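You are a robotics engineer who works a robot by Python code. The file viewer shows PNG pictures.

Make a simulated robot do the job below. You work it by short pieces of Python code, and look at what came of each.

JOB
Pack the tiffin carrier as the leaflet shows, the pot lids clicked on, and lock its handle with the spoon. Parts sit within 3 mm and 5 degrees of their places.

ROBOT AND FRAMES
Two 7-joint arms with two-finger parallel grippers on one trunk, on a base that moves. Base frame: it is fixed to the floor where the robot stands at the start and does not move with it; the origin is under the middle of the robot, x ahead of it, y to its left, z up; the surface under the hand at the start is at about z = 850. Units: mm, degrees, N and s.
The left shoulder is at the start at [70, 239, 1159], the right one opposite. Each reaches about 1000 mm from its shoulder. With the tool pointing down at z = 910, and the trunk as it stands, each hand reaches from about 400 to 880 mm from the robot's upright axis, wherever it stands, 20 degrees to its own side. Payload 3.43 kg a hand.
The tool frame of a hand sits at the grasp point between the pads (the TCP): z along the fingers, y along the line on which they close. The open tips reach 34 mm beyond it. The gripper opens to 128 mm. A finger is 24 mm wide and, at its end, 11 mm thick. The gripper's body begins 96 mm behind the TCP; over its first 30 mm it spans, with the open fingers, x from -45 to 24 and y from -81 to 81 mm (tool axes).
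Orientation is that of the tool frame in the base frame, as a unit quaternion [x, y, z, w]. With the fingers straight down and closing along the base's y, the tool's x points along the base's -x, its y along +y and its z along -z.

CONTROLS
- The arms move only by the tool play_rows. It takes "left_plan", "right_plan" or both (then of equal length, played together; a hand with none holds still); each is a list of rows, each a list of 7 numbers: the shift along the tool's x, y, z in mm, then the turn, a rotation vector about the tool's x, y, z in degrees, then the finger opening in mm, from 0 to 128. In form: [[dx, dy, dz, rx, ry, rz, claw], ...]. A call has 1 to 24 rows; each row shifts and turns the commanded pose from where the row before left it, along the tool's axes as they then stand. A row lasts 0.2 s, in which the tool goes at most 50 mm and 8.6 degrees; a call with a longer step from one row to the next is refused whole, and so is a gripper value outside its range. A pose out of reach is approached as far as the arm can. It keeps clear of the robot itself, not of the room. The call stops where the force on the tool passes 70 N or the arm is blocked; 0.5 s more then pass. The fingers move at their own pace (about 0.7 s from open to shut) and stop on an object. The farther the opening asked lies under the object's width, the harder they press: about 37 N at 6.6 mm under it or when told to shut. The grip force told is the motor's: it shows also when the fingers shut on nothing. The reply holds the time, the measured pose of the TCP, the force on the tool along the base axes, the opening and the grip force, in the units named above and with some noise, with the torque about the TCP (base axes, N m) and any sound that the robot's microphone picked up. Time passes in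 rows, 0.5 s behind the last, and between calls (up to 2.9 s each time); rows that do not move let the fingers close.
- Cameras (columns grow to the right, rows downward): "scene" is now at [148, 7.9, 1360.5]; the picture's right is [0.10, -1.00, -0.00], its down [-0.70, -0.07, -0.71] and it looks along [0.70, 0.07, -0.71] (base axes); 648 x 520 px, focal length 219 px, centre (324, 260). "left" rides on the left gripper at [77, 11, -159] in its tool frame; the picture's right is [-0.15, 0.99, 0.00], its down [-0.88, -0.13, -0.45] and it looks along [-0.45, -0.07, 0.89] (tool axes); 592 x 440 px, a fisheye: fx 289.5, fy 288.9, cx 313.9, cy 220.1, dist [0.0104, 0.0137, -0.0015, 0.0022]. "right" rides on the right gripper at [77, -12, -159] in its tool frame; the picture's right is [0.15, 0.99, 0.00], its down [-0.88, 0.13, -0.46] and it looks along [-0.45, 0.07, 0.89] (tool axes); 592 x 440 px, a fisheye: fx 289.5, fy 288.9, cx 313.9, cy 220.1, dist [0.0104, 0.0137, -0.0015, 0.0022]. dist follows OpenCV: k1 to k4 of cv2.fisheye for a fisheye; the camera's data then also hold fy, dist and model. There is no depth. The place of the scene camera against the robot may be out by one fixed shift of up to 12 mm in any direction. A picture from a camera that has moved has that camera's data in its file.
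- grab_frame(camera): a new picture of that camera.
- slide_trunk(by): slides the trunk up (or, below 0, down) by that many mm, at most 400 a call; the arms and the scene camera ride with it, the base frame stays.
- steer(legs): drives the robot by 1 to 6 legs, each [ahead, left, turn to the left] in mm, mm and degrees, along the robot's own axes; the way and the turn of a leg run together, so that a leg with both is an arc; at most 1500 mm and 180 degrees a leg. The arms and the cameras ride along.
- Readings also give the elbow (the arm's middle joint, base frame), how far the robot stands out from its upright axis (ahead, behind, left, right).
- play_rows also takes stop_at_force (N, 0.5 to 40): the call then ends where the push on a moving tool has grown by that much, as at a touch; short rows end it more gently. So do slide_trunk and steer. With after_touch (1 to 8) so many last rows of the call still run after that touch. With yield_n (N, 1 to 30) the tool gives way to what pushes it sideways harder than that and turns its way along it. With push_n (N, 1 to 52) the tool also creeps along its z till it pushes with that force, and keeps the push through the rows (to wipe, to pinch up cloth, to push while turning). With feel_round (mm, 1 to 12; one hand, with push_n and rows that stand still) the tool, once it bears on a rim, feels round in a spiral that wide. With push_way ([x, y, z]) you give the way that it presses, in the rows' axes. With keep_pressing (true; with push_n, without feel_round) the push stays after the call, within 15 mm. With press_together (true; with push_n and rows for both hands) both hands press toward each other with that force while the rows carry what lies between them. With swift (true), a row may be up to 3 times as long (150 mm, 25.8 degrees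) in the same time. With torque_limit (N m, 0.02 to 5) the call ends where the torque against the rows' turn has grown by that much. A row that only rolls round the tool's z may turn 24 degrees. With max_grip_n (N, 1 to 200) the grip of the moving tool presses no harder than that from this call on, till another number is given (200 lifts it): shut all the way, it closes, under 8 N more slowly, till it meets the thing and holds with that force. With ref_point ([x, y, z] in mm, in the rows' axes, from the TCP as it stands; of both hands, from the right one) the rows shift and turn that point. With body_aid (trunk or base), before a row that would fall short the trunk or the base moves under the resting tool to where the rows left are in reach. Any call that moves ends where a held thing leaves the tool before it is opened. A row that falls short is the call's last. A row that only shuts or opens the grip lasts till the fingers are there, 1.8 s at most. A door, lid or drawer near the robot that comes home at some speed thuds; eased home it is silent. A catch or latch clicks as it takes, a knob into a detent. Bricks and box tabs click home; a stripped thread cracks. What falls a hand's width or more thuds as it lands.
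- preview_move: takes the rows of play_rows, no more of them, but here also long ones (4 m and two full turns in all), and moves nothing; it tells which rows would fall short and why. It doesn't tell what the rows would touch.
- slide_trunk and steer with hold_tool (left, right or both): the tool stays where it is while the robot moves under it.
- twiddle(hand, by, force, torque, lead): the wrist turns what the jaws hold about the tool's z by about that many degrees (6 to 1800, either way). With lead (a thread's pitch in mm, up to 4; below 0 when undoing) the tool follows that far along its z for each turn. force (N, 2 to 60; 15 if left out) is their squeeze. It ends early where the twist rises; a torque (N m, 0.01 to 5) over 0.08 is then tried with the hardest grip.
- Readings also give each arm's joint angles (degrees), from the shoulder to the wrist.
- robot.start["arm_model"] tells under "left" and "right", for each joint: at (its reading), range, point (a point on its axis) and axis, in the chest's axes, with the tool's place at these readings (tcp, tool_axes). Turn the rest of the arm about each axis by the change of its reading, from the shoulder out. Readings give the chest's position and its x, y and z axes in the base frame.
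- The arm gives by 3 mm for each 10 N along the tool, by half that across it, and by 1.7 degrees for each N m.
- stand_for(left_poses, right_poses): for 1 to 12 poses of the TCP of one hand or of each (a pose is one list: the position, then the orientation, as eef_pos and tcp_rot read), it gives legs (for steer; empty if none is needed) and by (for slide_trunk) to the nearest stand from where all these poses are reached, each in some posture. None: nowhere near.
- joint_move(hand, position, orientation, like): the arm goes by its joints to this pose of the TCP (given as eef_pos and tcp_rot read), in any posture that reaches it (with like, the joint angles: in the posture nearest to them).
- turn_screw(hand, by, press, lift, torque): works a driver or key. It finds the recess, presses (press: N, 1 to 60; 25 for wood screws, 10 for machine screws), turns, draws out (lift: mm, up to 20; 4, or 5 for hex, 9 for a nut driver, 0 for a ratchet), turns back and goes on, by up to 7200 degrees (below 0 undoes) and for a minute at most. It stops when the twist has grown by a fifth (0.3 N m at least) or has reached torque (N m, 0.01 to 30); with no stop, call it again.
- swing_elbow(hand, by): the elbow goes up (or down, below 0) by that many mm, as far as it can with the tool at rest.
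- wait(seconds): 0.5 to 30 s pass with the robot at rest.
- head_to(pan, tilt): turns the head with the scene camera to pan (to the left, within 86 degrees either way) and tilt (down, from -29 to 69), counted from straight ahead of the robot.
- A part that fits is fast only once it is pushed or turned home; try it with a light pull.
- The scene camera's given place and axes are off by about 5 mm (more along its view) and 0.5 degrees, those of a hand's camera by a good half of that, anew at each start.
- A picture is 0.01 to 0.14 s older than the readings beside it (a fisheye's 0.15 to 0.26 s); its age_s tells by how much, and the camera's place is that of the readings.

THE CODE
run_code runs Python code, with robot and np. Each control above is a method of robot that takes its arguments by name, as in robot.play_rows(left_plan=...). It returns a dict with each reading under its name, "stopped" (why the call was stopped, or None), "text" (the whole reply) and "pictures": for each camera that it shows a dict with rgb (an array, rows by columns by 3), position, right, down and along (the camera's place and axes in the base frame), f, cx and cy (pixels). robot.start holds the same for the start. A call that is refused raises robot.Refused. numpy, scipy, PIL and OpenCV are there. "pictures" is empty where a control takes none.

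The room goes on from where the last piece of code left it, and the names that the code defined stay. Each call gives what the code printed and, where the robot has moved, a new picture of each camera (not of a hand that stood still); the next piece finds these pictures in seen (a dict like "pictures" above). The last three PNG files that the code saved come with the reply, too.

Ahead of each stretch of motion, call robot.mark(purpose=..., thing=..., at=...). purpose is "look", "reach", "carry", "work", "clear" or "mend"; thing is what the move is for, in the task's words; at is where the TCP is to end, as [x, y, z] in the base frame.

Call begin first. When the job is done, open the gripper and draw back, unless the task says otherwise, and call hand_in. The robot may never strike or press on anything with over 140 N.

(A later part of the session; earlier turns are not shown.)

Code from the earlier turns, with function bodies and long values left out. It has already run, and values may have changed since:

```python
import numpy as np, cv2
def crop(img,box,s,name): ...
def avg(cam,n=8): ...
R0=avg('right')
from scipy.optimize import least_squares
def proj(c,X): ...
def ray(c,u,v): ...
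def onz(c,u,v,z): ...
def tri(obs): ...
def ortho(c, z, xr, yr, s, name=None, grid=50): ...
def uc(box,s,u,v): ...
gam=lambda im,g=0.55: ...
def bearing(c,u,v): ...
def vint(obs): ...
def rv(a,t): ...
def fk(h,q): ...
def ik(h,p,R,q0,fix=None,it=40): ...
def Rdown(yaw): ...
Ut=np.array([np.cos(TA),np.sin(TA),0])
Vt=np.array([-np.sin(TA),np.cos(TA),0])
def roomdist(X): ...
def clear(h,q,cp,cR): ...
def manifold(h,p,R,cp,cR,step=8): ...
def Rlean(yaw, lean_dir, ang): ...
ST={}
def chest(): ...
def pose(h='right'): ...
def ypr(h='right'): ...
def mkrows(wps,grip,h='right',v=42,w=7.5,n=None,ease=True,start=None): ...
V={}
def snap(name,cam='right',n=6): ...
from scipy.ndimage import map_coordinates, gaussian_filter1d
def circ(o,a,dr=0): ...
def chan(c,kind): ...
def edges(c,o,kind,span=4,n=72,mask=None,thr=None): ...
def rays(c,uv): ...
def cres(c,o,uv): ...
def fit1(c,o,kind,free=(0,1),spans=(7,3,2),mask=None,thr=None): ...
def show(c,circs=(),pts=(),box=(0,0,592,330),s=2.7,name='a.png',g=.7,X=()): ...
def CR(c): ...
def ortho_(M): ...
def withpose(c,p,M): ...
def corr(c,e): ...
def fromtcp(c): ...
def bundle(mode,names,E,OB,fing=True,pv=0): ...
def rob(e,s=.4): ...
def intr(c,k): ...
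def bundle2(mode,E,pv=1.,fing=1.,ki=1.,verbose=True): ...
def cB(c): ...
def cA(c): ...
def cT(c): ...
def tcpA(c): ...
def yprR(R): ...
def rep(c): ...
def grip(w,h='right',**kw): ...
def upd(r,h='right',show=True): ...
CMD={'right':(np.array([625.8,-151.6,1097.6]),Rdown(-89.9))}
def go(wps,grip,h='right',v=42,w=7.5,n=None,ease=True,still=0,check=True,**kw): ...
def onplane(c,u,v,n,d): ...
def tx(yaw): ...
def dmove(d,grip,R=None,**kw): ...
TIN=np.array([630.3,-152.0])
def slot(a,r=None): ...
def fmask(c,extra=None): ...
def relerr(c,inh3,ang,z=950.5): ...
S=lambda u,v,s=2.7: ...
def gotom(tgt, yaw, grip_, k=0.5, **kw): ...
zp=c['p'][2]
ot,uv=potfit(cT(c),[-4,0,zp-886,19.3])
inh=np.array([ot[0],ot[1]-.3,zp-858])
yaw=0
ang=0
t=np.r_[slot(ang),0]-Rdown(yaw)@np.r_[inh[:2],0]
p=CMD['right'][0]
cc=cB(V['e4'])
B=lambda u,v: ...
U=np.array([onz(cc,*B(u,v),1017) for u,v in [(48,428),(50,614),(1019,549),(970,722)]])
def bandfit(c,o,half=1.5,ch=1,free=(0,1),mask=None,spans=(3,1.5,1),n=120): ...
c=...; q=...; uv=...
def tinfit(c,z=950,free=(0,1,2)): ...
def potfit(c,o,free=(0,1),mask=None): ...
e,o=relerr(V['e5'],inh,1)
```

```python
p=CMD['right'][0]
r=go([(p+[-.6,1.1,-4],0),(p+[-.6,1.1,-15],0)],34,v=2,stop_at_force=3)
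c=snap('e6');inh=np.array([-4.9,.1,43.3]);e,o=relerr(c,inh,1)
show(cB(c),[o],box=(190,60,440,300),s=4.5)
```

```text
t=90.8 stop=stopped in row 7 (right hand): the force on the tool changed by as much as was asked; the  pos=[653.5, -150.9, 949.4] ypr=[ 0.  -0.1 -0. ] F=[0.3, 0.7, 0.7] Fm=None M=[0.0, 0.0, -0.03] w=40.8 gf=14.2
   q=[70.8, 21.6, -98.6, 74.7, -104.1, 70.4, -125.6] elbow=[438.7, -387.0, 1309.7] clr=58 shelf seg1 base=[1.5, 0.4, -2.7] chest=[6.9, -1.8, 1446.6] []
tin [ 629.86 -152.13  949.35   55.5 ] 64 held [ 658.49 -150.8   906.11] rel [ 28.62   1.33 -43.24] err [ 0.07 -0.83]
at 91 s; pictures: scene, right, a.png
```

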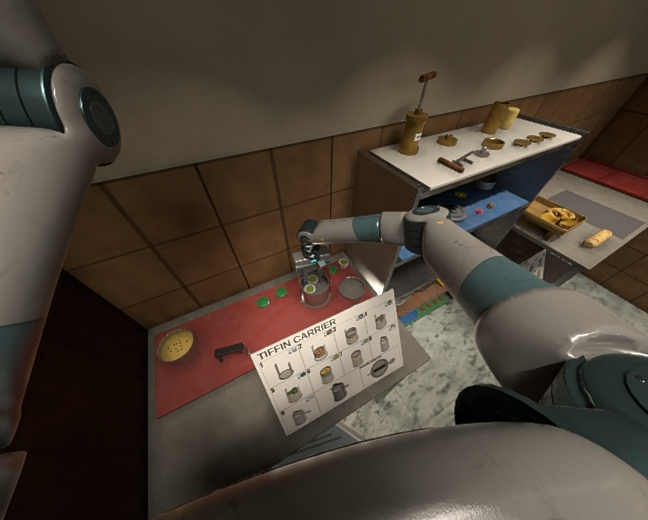

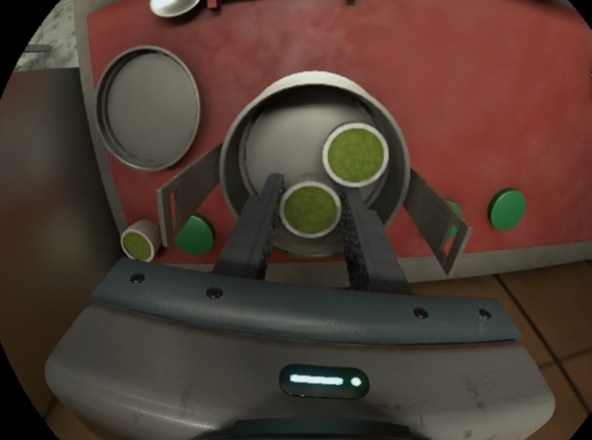

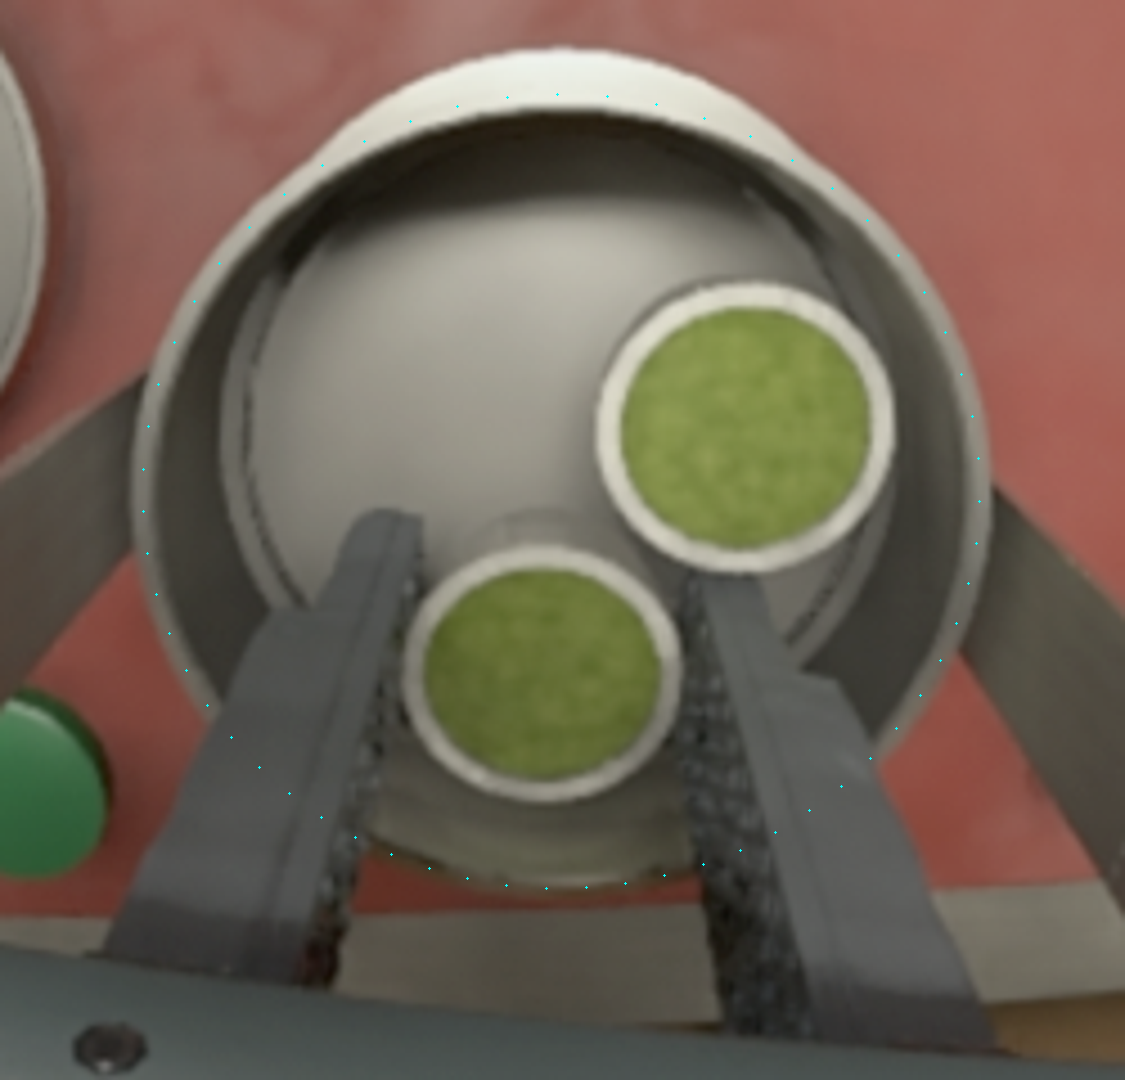

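```python
r=dmove([0.2,-1.2,0],34,R=0,n=1)
robot.mark(purpose="clear",thing="chutney pot",at=[654,-152,1030])
r=grip(46.5)
r=dmove([0,0,80],46.5,R=0,v=24,still=1)
c=snap('e7');o,uv=tinfit(c);print('tin',o,len(uv))
Q=[potfit(cB(c),[*slot(a),o[2]-16,19.35],mask=fmask(c))[0] for a in (1,121)];print([q[:2]-o[:2] for q in Q],np.linalg.norm(Q[0][:2]-Q[1][:2]))
show(cB(c),[o]+Q,g=.5)
x=vint([(cB(R0),48/2.5,922/2.5),(cB(R0),200/2.5,735/2.5),(cB(V['e4']),5,70),(cB(V['e4']),100,67),(cB(V['e5']),5,68.5),(cB(V['e5']),80,67)]);print(x,x@Ut[:2],x@Vt[:2])
cp,cR=chest()
for P in [(680,-200,1070),(720,-280,1060),(747,-317,1000),(747,-317,935),(747,-317,903),(736,-260,894),(610,-306,895),(610,-306,1080)]:
    print(P,[(int(a[0][2]),int(a[0][3]),int(a[1]),a[2]) for a in manifold('right',P,Rdown(-80),cp,cR,12)])
```

```text
t=91.3 stop=None pos=[654.4, -152.7, 949.9] ypr=[ 0.  -0.1  0.1] F=[0.0, 0.0, 0.7] Fm=None M=[0.01, 0.03, 0.01] w=40.8 gf=14.3
   q=[70.8, 21.7, -98.6, 74.8, -104.2, 70.3, -125.6] elbow=[437.6, -388.2, 1305.9] clr=58 shelf seg1 base=[1.5, 0.4, -2.7] chest=[6.7, -1.7, 1446.6] []
t=91.8 stop=None pos=[654.7, -153.2, 949.6] ypr=[ 0.  -0.1  0.1] F=[0.1, 0.8, -0.2] Fm=[-0.09, 0.08, 0.21] M=[0.0, 0.01, -0.01] w=46.8 gf=0.1
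   q=[70.8, 21.7, -98.6, 74.6, -104.1, 70.3, -125.8] elbow=[437.6, -388.2, 1305.9] clr=58 shelf seg1 base=[1.5, 0.4, -2.7] chest=[6.9, -1.9, 1446.6] []
t=93.1 stop=None pos=[653.1, -154.2, 1030.0] ypr=[ 0.  -0.1  0.1] F=[-0.6, 0.1, 0.1] Fm=None M=[-0.03, 0.03, 0.01] w=46.8 gf=0.0
   q=[76.9, 24.8, -96.6, 82.6, -100.8, 76.4, -122.8] elbow=[443.8, -410.1, 1353.7] clr=42 shelf seg1 base=[1.5, 0.4, -2.7] chest=[6.8, -2.0, 1446.6] []
tin [ 629.57 -152.41  951.78   55.5 ] 85
[array([29.33,  0.35]), array([-12.88,  24.37])] 48.56657676079502
    [ 389. -249.] -46.2
    [ 389. -249.] -45.9
    [ 573. -163.] -92.5
    [ 573. -163.] -91.5
    [ 576. -163.] -93.2
    [ 576. -163.] -92.4
[ 563. -430.] 477.04232385655365 -523.7362134219278
(680, -200, 1070) [(-60, 78, 45, 'shelf'), (-72, 78, 31, 'shelf'), (-84, 78, 22, 'shelf'), (-96, 78, 20, 'shelf'), (-108, 78, 35, 'shelf'), (-120, 78, 60, 'shelf'), (-132, 78, 80, 'back'), (-144, 78, 80, 'back')]
(720, -280, 1060) [(-60, 66, 5, 'shelf'), (-72, 66, -3, 'shelf'), (-84, 66, -9, 'shelf'), (-96, 66, -11, 'shelf'), (-108, 66, 1, 'shelf'), (-120, 66, 19, 'shelf'), (-132, 66, 36, 'shelf'), (-144, 66, 51, 'shelf')]
(747, -317, 1000) [(-60, 50, 0, 'shelf'), (-72, 50, -6, 'shelf'), (-84, 50, -12, 'shelf'), (-96, 50, -16, 'shelf'), (-108, 50, -15, 'shelf'), (-120, 50, -9, 'shelf'), (-132, 50, 4, 'shelf'), (-144, 50, 18, 'shelf')]
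(747, -317, 935) [(-60, 39, 18, 'shelf'), (-72, 39, 12, 'shelf'), (-84, 39, 7, 'shelf'), (-96, 39, 4, 'shelf'), (-108, 39, 5, 'shelf'), (-120, 39, 10, 'shelf'), (-132, 39, 18, 'shelf'), (-144, 39, 28, 'shelf')]
(747, -317, 903) [(-60, 30, 28, 'shelf'), (-72, 30, 27, 'shelf'), (-84, 30, 23, 'shelf'), (-96, 30, 22, 'shelf'), (-108, 30, 23, 'shelf'), (-120, 30, 27, 'shelf'), (-132, 30, 28, 'shelf'), (-144, 30, 28, 'shelf')]
(736, -260, 894) [(-60, 37, 36, 'back'), (-72, 37, 36, 'back'), (-84, 37, 36, 'back'), (-96, 37, 36, 'back'), (-108, 37, 36, 'back'), (-120, 37, 36, 'back'), (-132, 37, 36, 'back'), (-144, 37, 36, 'back')]
(610, -306, 895) [(-60, 78, 27, 'leaflet'), (-72, 78, 22, 'shelf'), (-84, 78, 15, 'shelf'), (-96, 78, 9, 'shelf'), (-108, 78, 6, 'shelf'), (-120, 78, 3, 'shelf'), (-132, 78, 3, 'shelf'), (-144, 78, 6, 'shelf')]
(610, -306, 1080) [(-60, 95, 11, 'shelf'), (-72, 95, 5, 'shelf'), (-84, 95, 1, 'shelf'), (-96, 95, -1, 'shelf'), (-108, 95, 1, 'shelf'), (-120, 95, 10, 'shelf'), (-132, 95, 23, 'shelf'), (-144, 95, 37, 'shelf')]
at 93 s; pictures: scene, right, a.png
```

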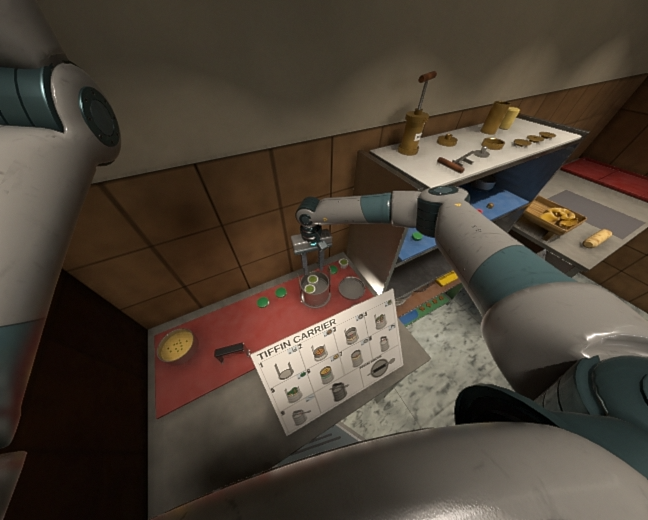

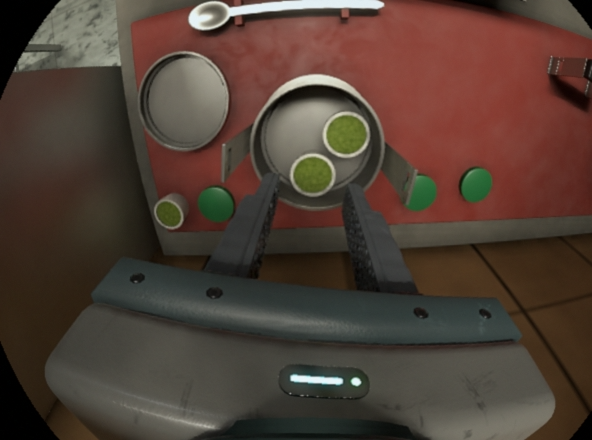

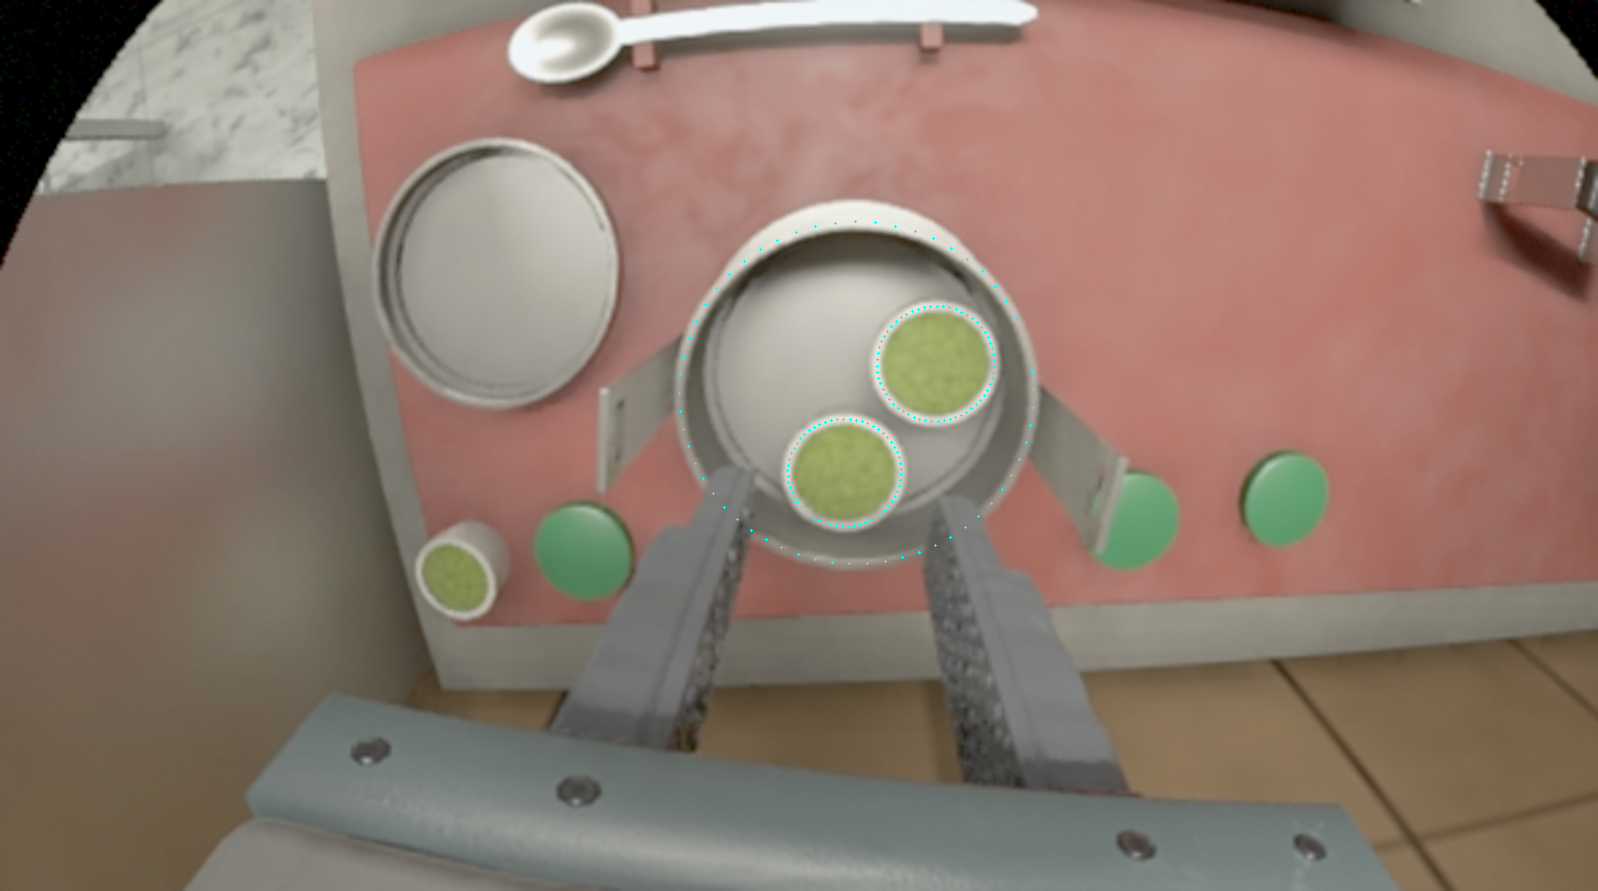

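```python
P3=np.array([747.6,-321.3,886,19.35]);yaw=-80
t=np.r_[P3[:2],0]+4.5*tx(yaw)
print([(a[0].round(),int(a[1]),a[4].round()) for a in manifold('right',pose()[0],Rdown(0),cp,cR,12)][3:])
robot.mark(purpose="reach",thing="chutney pot",at=(t+[0,0,903]).round().tolist())
r=upd(robot.swing_elbow(hand='right',by=180))
r=go([((700,-172,1025),-35),((722,-225,985),-70)],60,v=30)
```

```text
[(array([  76.,   24.,  -96.,   81., -101.,   77., -124.]), 43, array([ 445., -408., 1349.])), (array([  83.,   23., -108.,   81.,  -93.,   69., -123.]), 46, array([ 457., -400., 1390.])), (array([  90.,   20., -120.,   81.,  -85.,   60., -123.]), 66, array([ 467., -384., 1430.])), (array([  96.,   16., -132.,   81.,  -76.,   52., -125.]), 98, array([ 475., -358., 1469.])), (array([ 101.,   10., -144.,   81.,  -63.,   43., -129.]), 99, array([ 480., -321., 1504.]))]
t=95.1 stop=None pos=[654.1, -153.2, 1030.8] ypr=[-0.1 -0.1  0.1] F=[-0.6, -0.5, -0.2] Fm=None M=[-0.01, 0.03, 0.0] w=46.8 gf=0.1
   q=[102.6, 9.1, -146.8, 82.3, -60.7, 40.1, -129.8] elbow=[476.7, -315.2, 1517.6] clr=102 back seg2 base=[1.5, 0.4, -2.7] chest=[7.0, 0.1, 1448.7] ['right hand out of reach, approached as far as the arm can: row 1']
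t=97.6 stop=None pos=[721.3, -225.9, 982.7] ypr=[-69.9   0.3   0.1] F=[0.2, 0.5, -0.3] Fm=None M=[0.0, 0.01, -0.01] w=60.0 gf=0.0
   q=[85.4, 18.5, -123.6, 60.4, -74.9, 57.5, -73.9] elbow=[464.6, -370.7, 1396.1] clr=39 shelf seg1 base=[1.5, 0.4, -2.7] chest=[6.5, -1.6, 1447.7] []
at 98 s; pictures: scene, right
```

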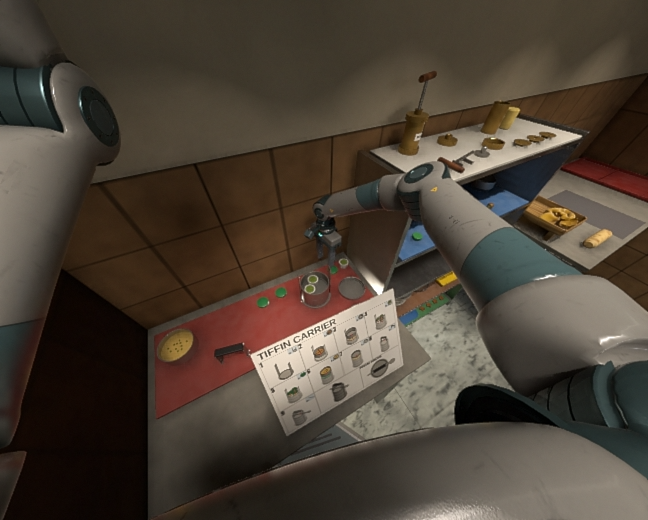

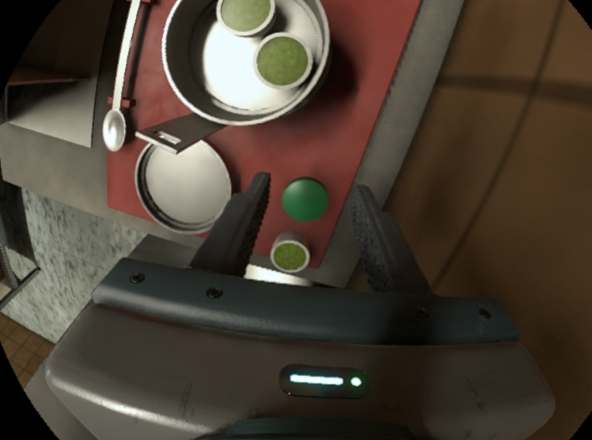

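```python
c=snap('f1');o,uv=potfit(cB(c),P3,mask=fmask(c));print(o,len(uv))
t=np.r_[o[:2],0]+4.5*tx(yaw)
r=go([((735,-262,932),-79),(t+[-1.5,8,920],yaw)],60,v=22,still=1)
c=snap('f2');o,uv=potfit(cB(c),o,mask=fmask(c));print(o,len(uv))
show(cB(c),[o],g=.5)
```

```text
[ 746.49 -322.61  886.     19.35] 119
t=99.9 stop=None pos=[745.9, -308.7, 918.8] ypr=[-80.    0.1   0.2] F=[-0.5, 0.2, -0.2] Fm=None M=[-0.03, -0.03, 0.03] w=60.0 gf=0.1
   q=[75.7, 18.0, -119.8, 39.7, -71.1, 57.8, -82.7] elbow=[453.1, -365.8, 1329.4] clr=15 shelf seg1 base=[1.5, 0.4, -2.7] chest=[6.6, -2.1, 1447.7] []
[ 746.97 -321.76  886.     19.35] 108
at 100 s; pictures: scene, right, a.png
```

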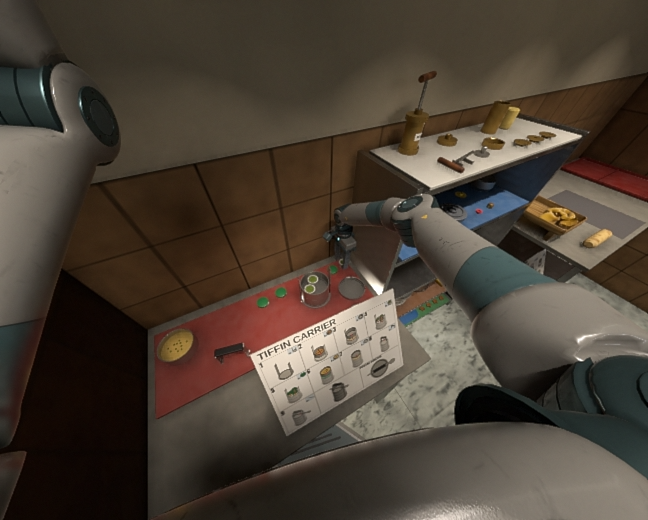

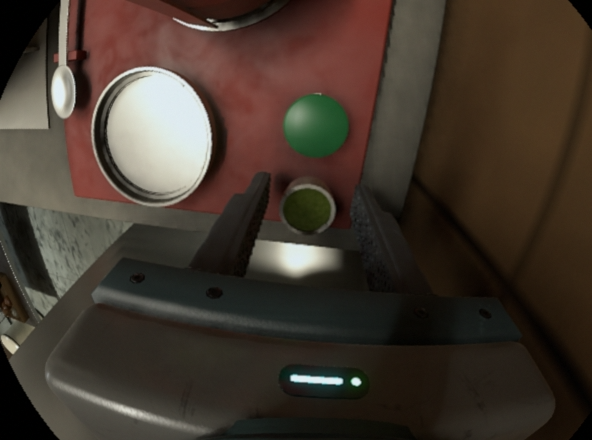

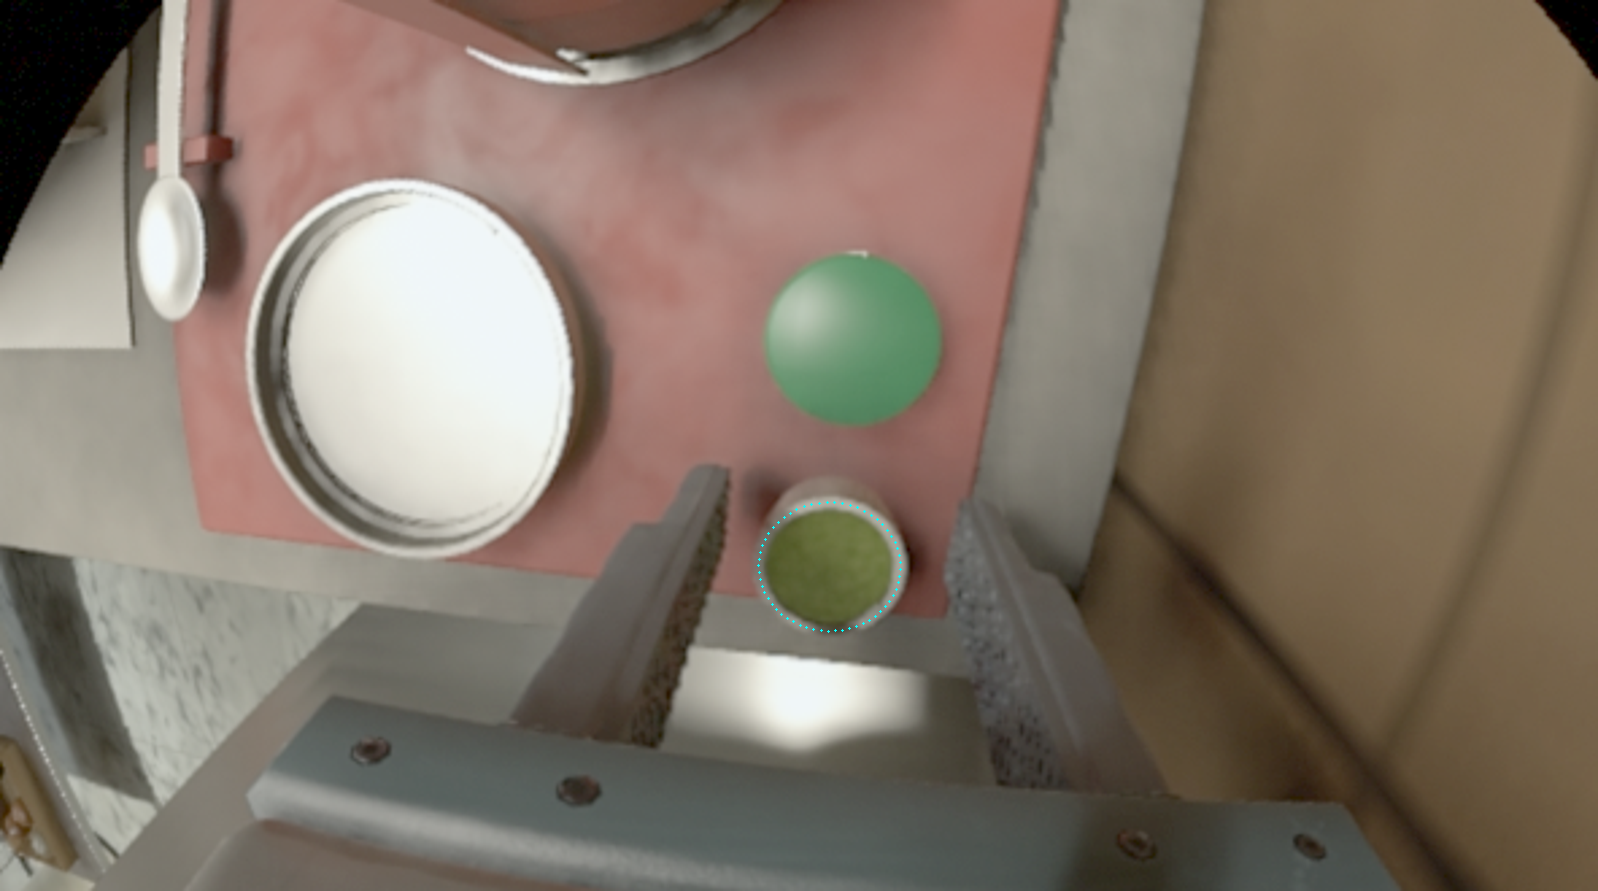

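```python
r=gotom(np.r_[o[:2],903]+4.3*tx(yaw),yaw,60,v=8)
r=grip(34,max_grip_n=15);assert 38<ST['right_grip_width']<44
c=snap('f3');zp=c['p'][2]
ot,uv=potfit(cT(c),[-4,0,zp-886,19.35]);print('pot in tool',ot,len(uv),potfit(cT(c),ot,free=(0,1,2))[0])
inh=np.array([ot[0],0,zp-858]);yaw=-119;ang=241
TIN=np.array([630.2,-151.8])
t=np.r_[slot(ang),0]-Rdown(yaw)@np.r_[inh[:2],0]
robot.mark(purpose="carry",thing="chutney pot",at=(t+[0,0,951]).round().tolist())
p=CMD['right'][0]
r=go([(p+[-1,6,22],-80),((735,-262,942),-80),((721,-205,1000),-82),((690,-165,1022),-92),(t+[0,0,1010],yaw)],34,v=30,still=2)
c=snap('f4');e,o=relerr(c,inh,ang);print(potfit(cT(c),ot)[0])
Q=[potfit(cB(c),[*slot(a),o[2]-16,19.35],mask=fmask(c))[0] for a in (1,121)];print([q[:2]-o[:2] for q in Q])
show(cB(c),[o]+Q,box=(190,60,440,300),s=4.5)
```

```text
t=101.1 stop=None pos=[745.8, -318.9, 904.8] ypr=[-80.    0.1   0.2] F=[0.1, 0.2, 0.0] Fm=None M=[0.0, -0.02, -0.01] w=60.0 gf=0.0
   q=[73.2, 16.8, -118.6, 34.4, -70.3, 58.0, -86.6] elbow=[454.5, -357.7, 1309.2] clr=18 shelf seg1 base=[1.5, 0.4, -2.7] chest=[6.5, -2.0, 1447.7] []
t=102.8 stop=None pos=[745.7, -318.9, 905.3] ypr=[-80.   -0.1   0.2] F=[0.5, -0.1, 0.3] Fm=[-0.14, -0.22, 0.14] M=[0.04, 0.02, -0.01] w=40.9 gf=13.6
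   q=[73.5, 17.2, -118.8, 35.4, -70.7, 57.5, -85.8] elbow=[452.8, -359.7, 1315.2] clr=16 shelf seg1 base=[1.5, 0.4, -2.7] chest=[6.5, -2.0, 1447.7] []
pot in tool [-5.87  0.33 19.3  19.35] 92 [-6.08  0.42 19.84 19.35]
t=106.3 stop=None pos=[621.7, -170.6, 1009.5] ypr=[-118.9    0.4    0. ] F=[-0.6, -0.6, -0.9] Fm=[-0.08, -0.15, -0.08] M=[0.0, 0.03, 0.0] w=40.9 gf=13.7
   q=[91.1, 22.8, -124.6, 88.7, -87.8, 55.8, 1.2] elbow=[455.8, -402.5, 1439.3] clr=58 shelf seg1 base=[1.5, 0.4, -2.7] chest=[7.1, -1.4, 1447.6] []
tin [ 631.52 -152.11  947.23   55.5 ] 72 held [ 618.52 -175.72  962.22] rel [-13.   -23.61  14.99] err [-0.91 -1.49]
[-5.9   0.27 19.3  19.35]
[array([28.86, -0.62]), array([-13.45,  23.31])]
at 106 s; pictures: scene, right, a.png
```

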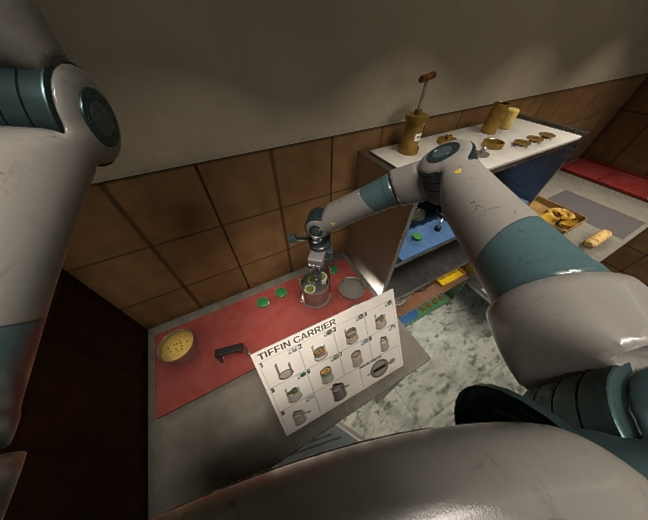

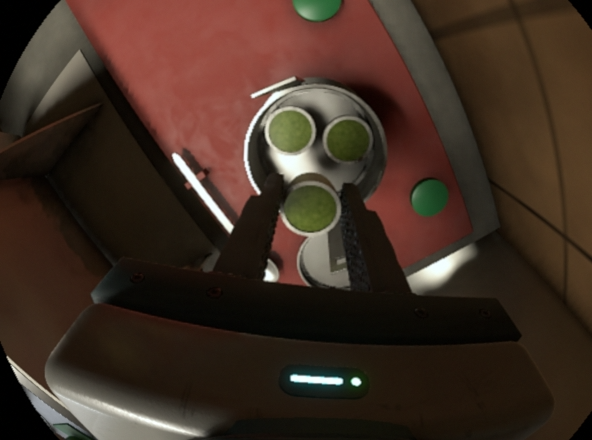

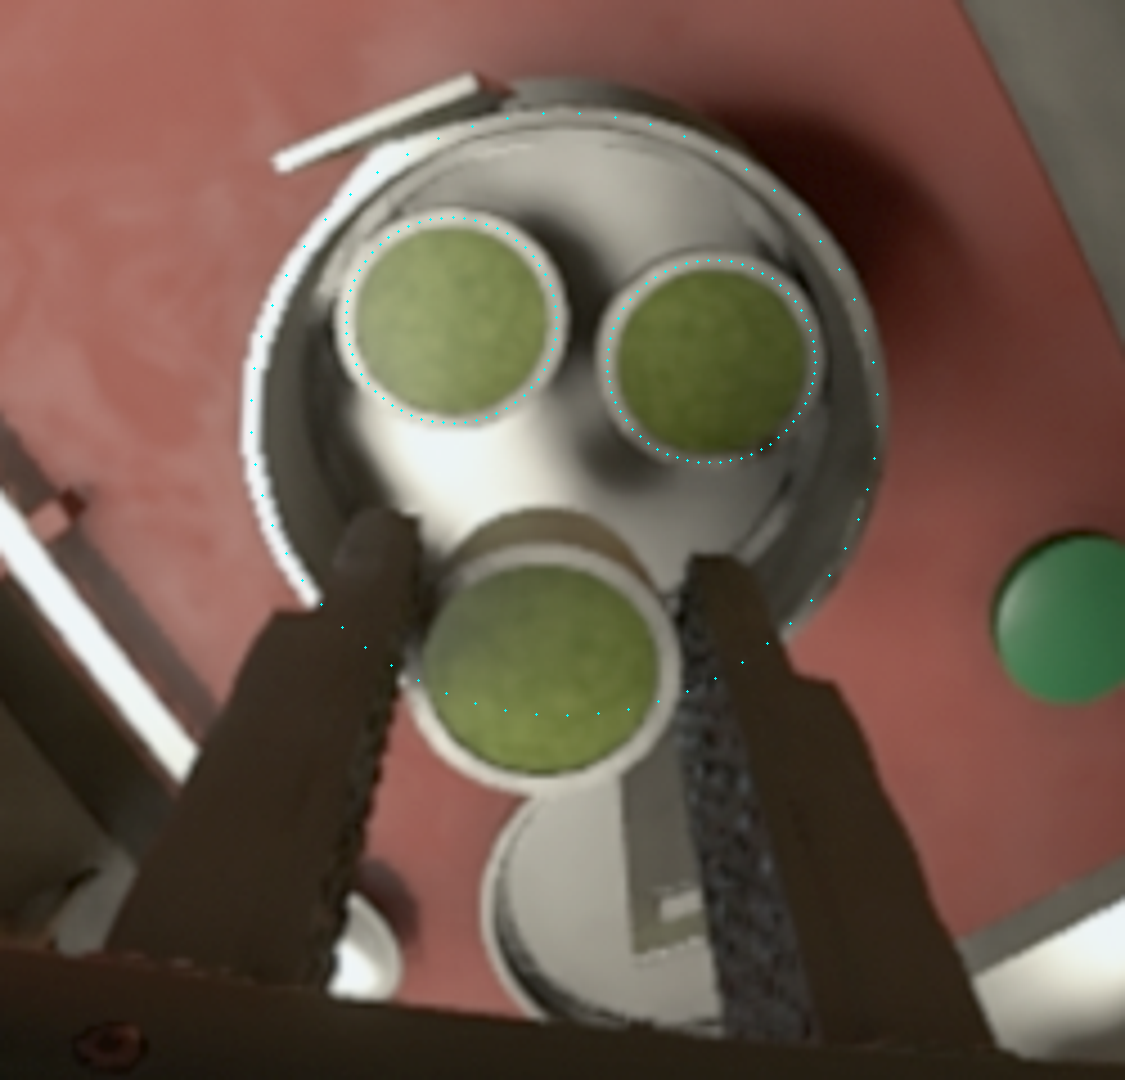

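```python
print(CMD['right'][0]-pose()[0])
d=e-0.5*(CMD['right'][0]-pose()[0])[:2]
r=dmove([d[0],d[1],972-CMD['right'][0][2]],34,R=yaw,v=13,still=2)
c=snap('f5');e,o=relerr(c,inh,ang)
assert np.linalg.norm(e)<3
p=CMD['right'][0];d=.7*e
r=go([(p+[*d,-5],yaw),(p+[*d,-25],yaw)],34,v=3,stop_at_force=3)
c=snap('f6');e,o=relerr(c,inh,ang)
Q=[potfit(cB(c),[*slot(a),o[2]-16,19.35],mask=fmask(c))[0] for a in (1,121,241)];print([q[:2]-o[:2] for q in Q],[np.linalg.norm(Q[i][:2]-Q[i-1][:2]).round(2) for i in range(3)])
show(cB(c),[o]+Q,box=(190,60,440,300),s=4.5)
```

```text
[-1.93 -0.88  0.38]
t=107.5 stop=None pos=[621.3, -173.2, 972.3] ypr=[-118.8   -0.2   -0. ] F=[-0.7, 1.0, -0.7] Fm=[-0.11, -0.3, -0.29] M=[0.04, 0.01, 0.05] w=40.9 gf=14.1
   q=[87.4, 22.0, -125.4, 86.0, -90.4, 53.5, 1.3] elbow=[459.3, -398.8, 1411.0] clr=50 shelf seg1 base=[1.5, 0.4, -2.7] chest=[7.0, -1.5, 1447.6] []
tin [ 631.42 -151.68  949.2    55.5 ] 85 held [ 618.6  -178.38  925.  ] rel [-12.82 -26.7  -24.21] err [-1.09  1.59]
t=109.8 stop=stopped in row 9 (right hand): the force on the tool changed by as much as was asked; the  pos=[619.9, -171.0, 951.3] ypr=[-118.8   -0.2   -0. ] F=[0.2, 0.5, 1.0] Fm=None M=[0.0, 0.03, 0.03] w=40.9 gf=13.3
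   q=[85.3, 21.2, -125.5, 84.0, -91.3, 52.5, 1.1] elbow=[458.7, -389.7, 1397.5] clr=50 shelf seg1 base=[1.5, 0.4, -2.7] chest=[7.1, -1.4, 1447.6] []
tin [ 630.57 -151.64  949.35   55.5 ] 81 held [ 617.2  -176.18  904.  ] rel [-13.37 -24.54 -45.35] err [-0.54 -0.56]
[array([28.84,  0.04]), array([-13.44,  23.79]), array([-13.04, -24.08])] [np.float64(48.32), np.float64(48.5), np.float64(47.87)]
at 110 s; pictures: scene, right, a.png
```

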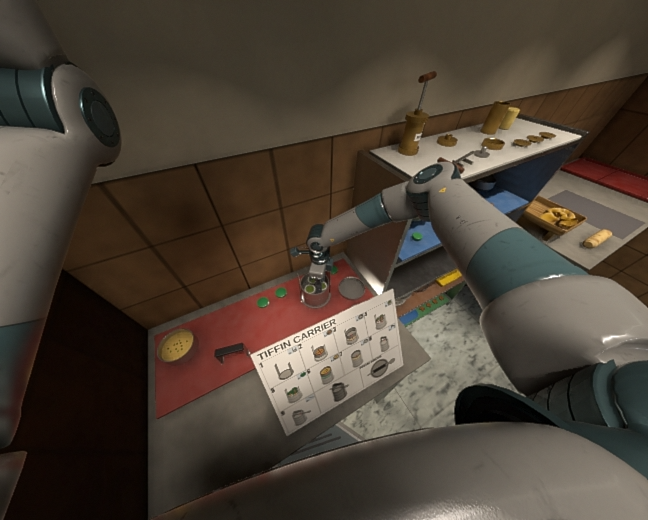

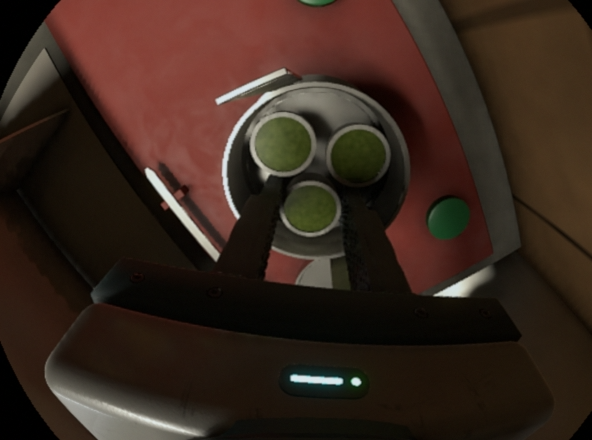

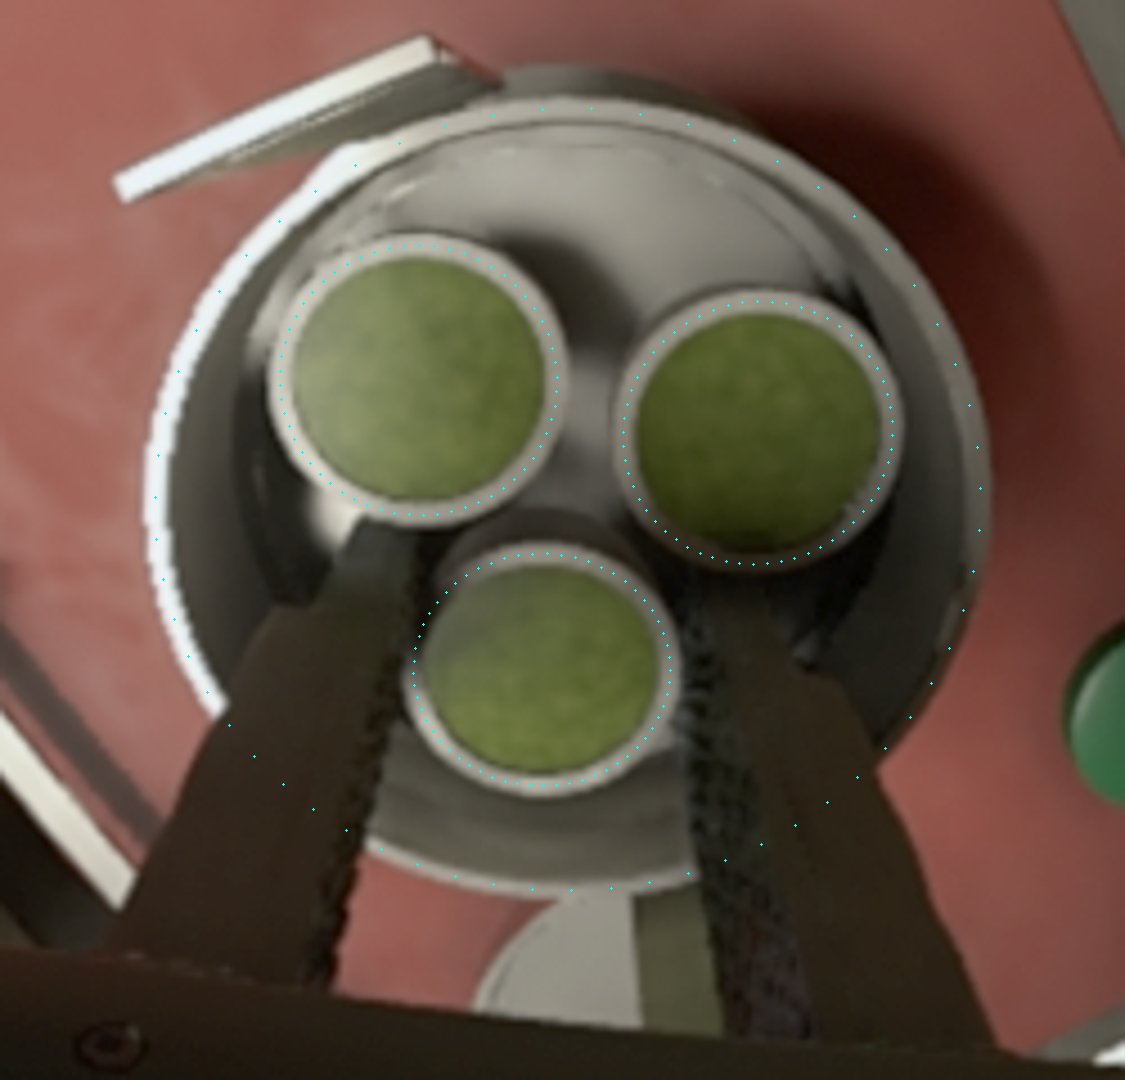

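```python
print('mat',tri([(cB(V['e7']),*S(355,68)),(cB(V['f2']),*S(203,529)),(cB(V['a1']),*S(437,535)),(cB(V['e1']),*S(117,493))]))
r=dmove([-.4,-.9,0],34,R=yaw,n=1)
robot.mark(purpose="clear",thing="chutney pot",at=[620,-171,1010])
r=grip(46)
r=dmove([0,0,60],46,R=yaw,v=22,still=2)
c=snap('f7');o,uv=tinfit(c);print(o)
Q=[potfit(cB(c),[*slot(a),o[2]-17,19.35],mask=fmask(c))[0] for a in (1,121,241)];print([q[:2]-o[:2] for q in Q],[np.linalg.norm(Q[i][:2]-Q[i-1][:2]).round(2) for i in range(3)])
show(cB(c),[o]+Q,box=(190,60,440,300),s=4.5)
yaw=-82;t=np.array([735.6,-264,0])+3.5*tx(yaw)
robot.mark(purpose="reach",thing="pot lid",at=(t+[0,0,893]).round().tolist())
r=go([((690,-166,1012),-95),((721,-210,985),-84),(t+[0,0,915],yaw)],64,v=30,still=2)
c=snap('g1');l,uv=fit1(cB(c),[735.6,-264,866,24.2],'lid',free=(0,1,3),mask=fmask(c));print(l,len(uv))
show(cB(c),[l],box=(235,120,395,270),s=7,name='b.png')
```

```text
mat (array([ 514.7, -392.2,  857.6]), [array([ 0.6, -0.3]), array([0.4, 0.1]), array([1. , 0.7]), array([-0.9, -0.7])])
t=110.5 stop=None pos=[618.4, -173.0, 952.5] ypr=[-119.3   -0.1    0.1] F=[0.7, 0.8, 0.6] Fm=None M=[-0.02, -0.01, 0.01] w=40.9 gf=13.2
   q=[85.3, 21.4, -125.5, 84.2, -91.5, 52.4, 1.5] elbow=[458.5, -390.9, 1397.3] clr=49 shelf seg1 base=[1.5, 0.4, -2.7] chest=[7.0, -1.4, 1447.6] []
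t=111.7 stop=None pos=[618.4, -173.0, 952.7] ypr=[-119.3    0.1    0.1] F=[0.6, -0.4, -0.1] Fm=[-0.18, -0.2, 0.13] M=[-0.01, -0.02, -0.01] w=45.8 gf=0.1
   q=[85.3, 21.4, -125.4, 84.1, -91.3, 52.5, 1.4] elbow=[458.5, -390.9, 1397.3] clr=49 shelf seg1 base=[1.5, 0.4, -2.7] chest=[7.0, -1.4, 1447.6] []
t=112.9 stop=None pos=[618.8, -173.8, 1012.3] ypr=[-119.3    0.1    0.1] F=[0.2, 0.5, 0.3] Fm=[0.05, 0.1, 0.67] M=[0.0, 0.01, 0.01] w=45.8 gf=0.0
   q=[90.7, 23.8, -123.7, 89.8, -89.3, 56.5, 2.5] elbow=[456.0, -407.2, 1439.1] clr=54 shelf seg1 base=[1.5, 0.4, -2.7] chest=[7.0, -1.5, 1447.6] []
[ 630.53 -152.59  951.74   55.5 ]
[array([28.81, -0.1 ]), array([-13.6 ,  23.69]), array([-13.62, -25.83])] [np.float64(49.62), np.float64(48.62), np.float64(49.52)]
t=115.3 stop=None pos=[734.6, -258.4, 913.4] ypr=[-82.1  -0.2   0.1] F=[0.7, 0.0, 0.1] Fm=[0.06, -0.46, -0.44] M=[0.03, 0.03, 0.02] w=64.0 gf=0.1
   q=[74.5, 17.2, -114.8, 45.5, -80.0, 58.3, -71.6] elbow=[454.4, -360.5, 1322.0] clr=36 shelf seg1 base=[1.5, 0.4, -2.7] chest=[7.2, -1.4, 1447.6] []
[ 733.39 -263.98  866.     24.12] 67
at 115 s; pictures: scene, right, a.png, b.png
```

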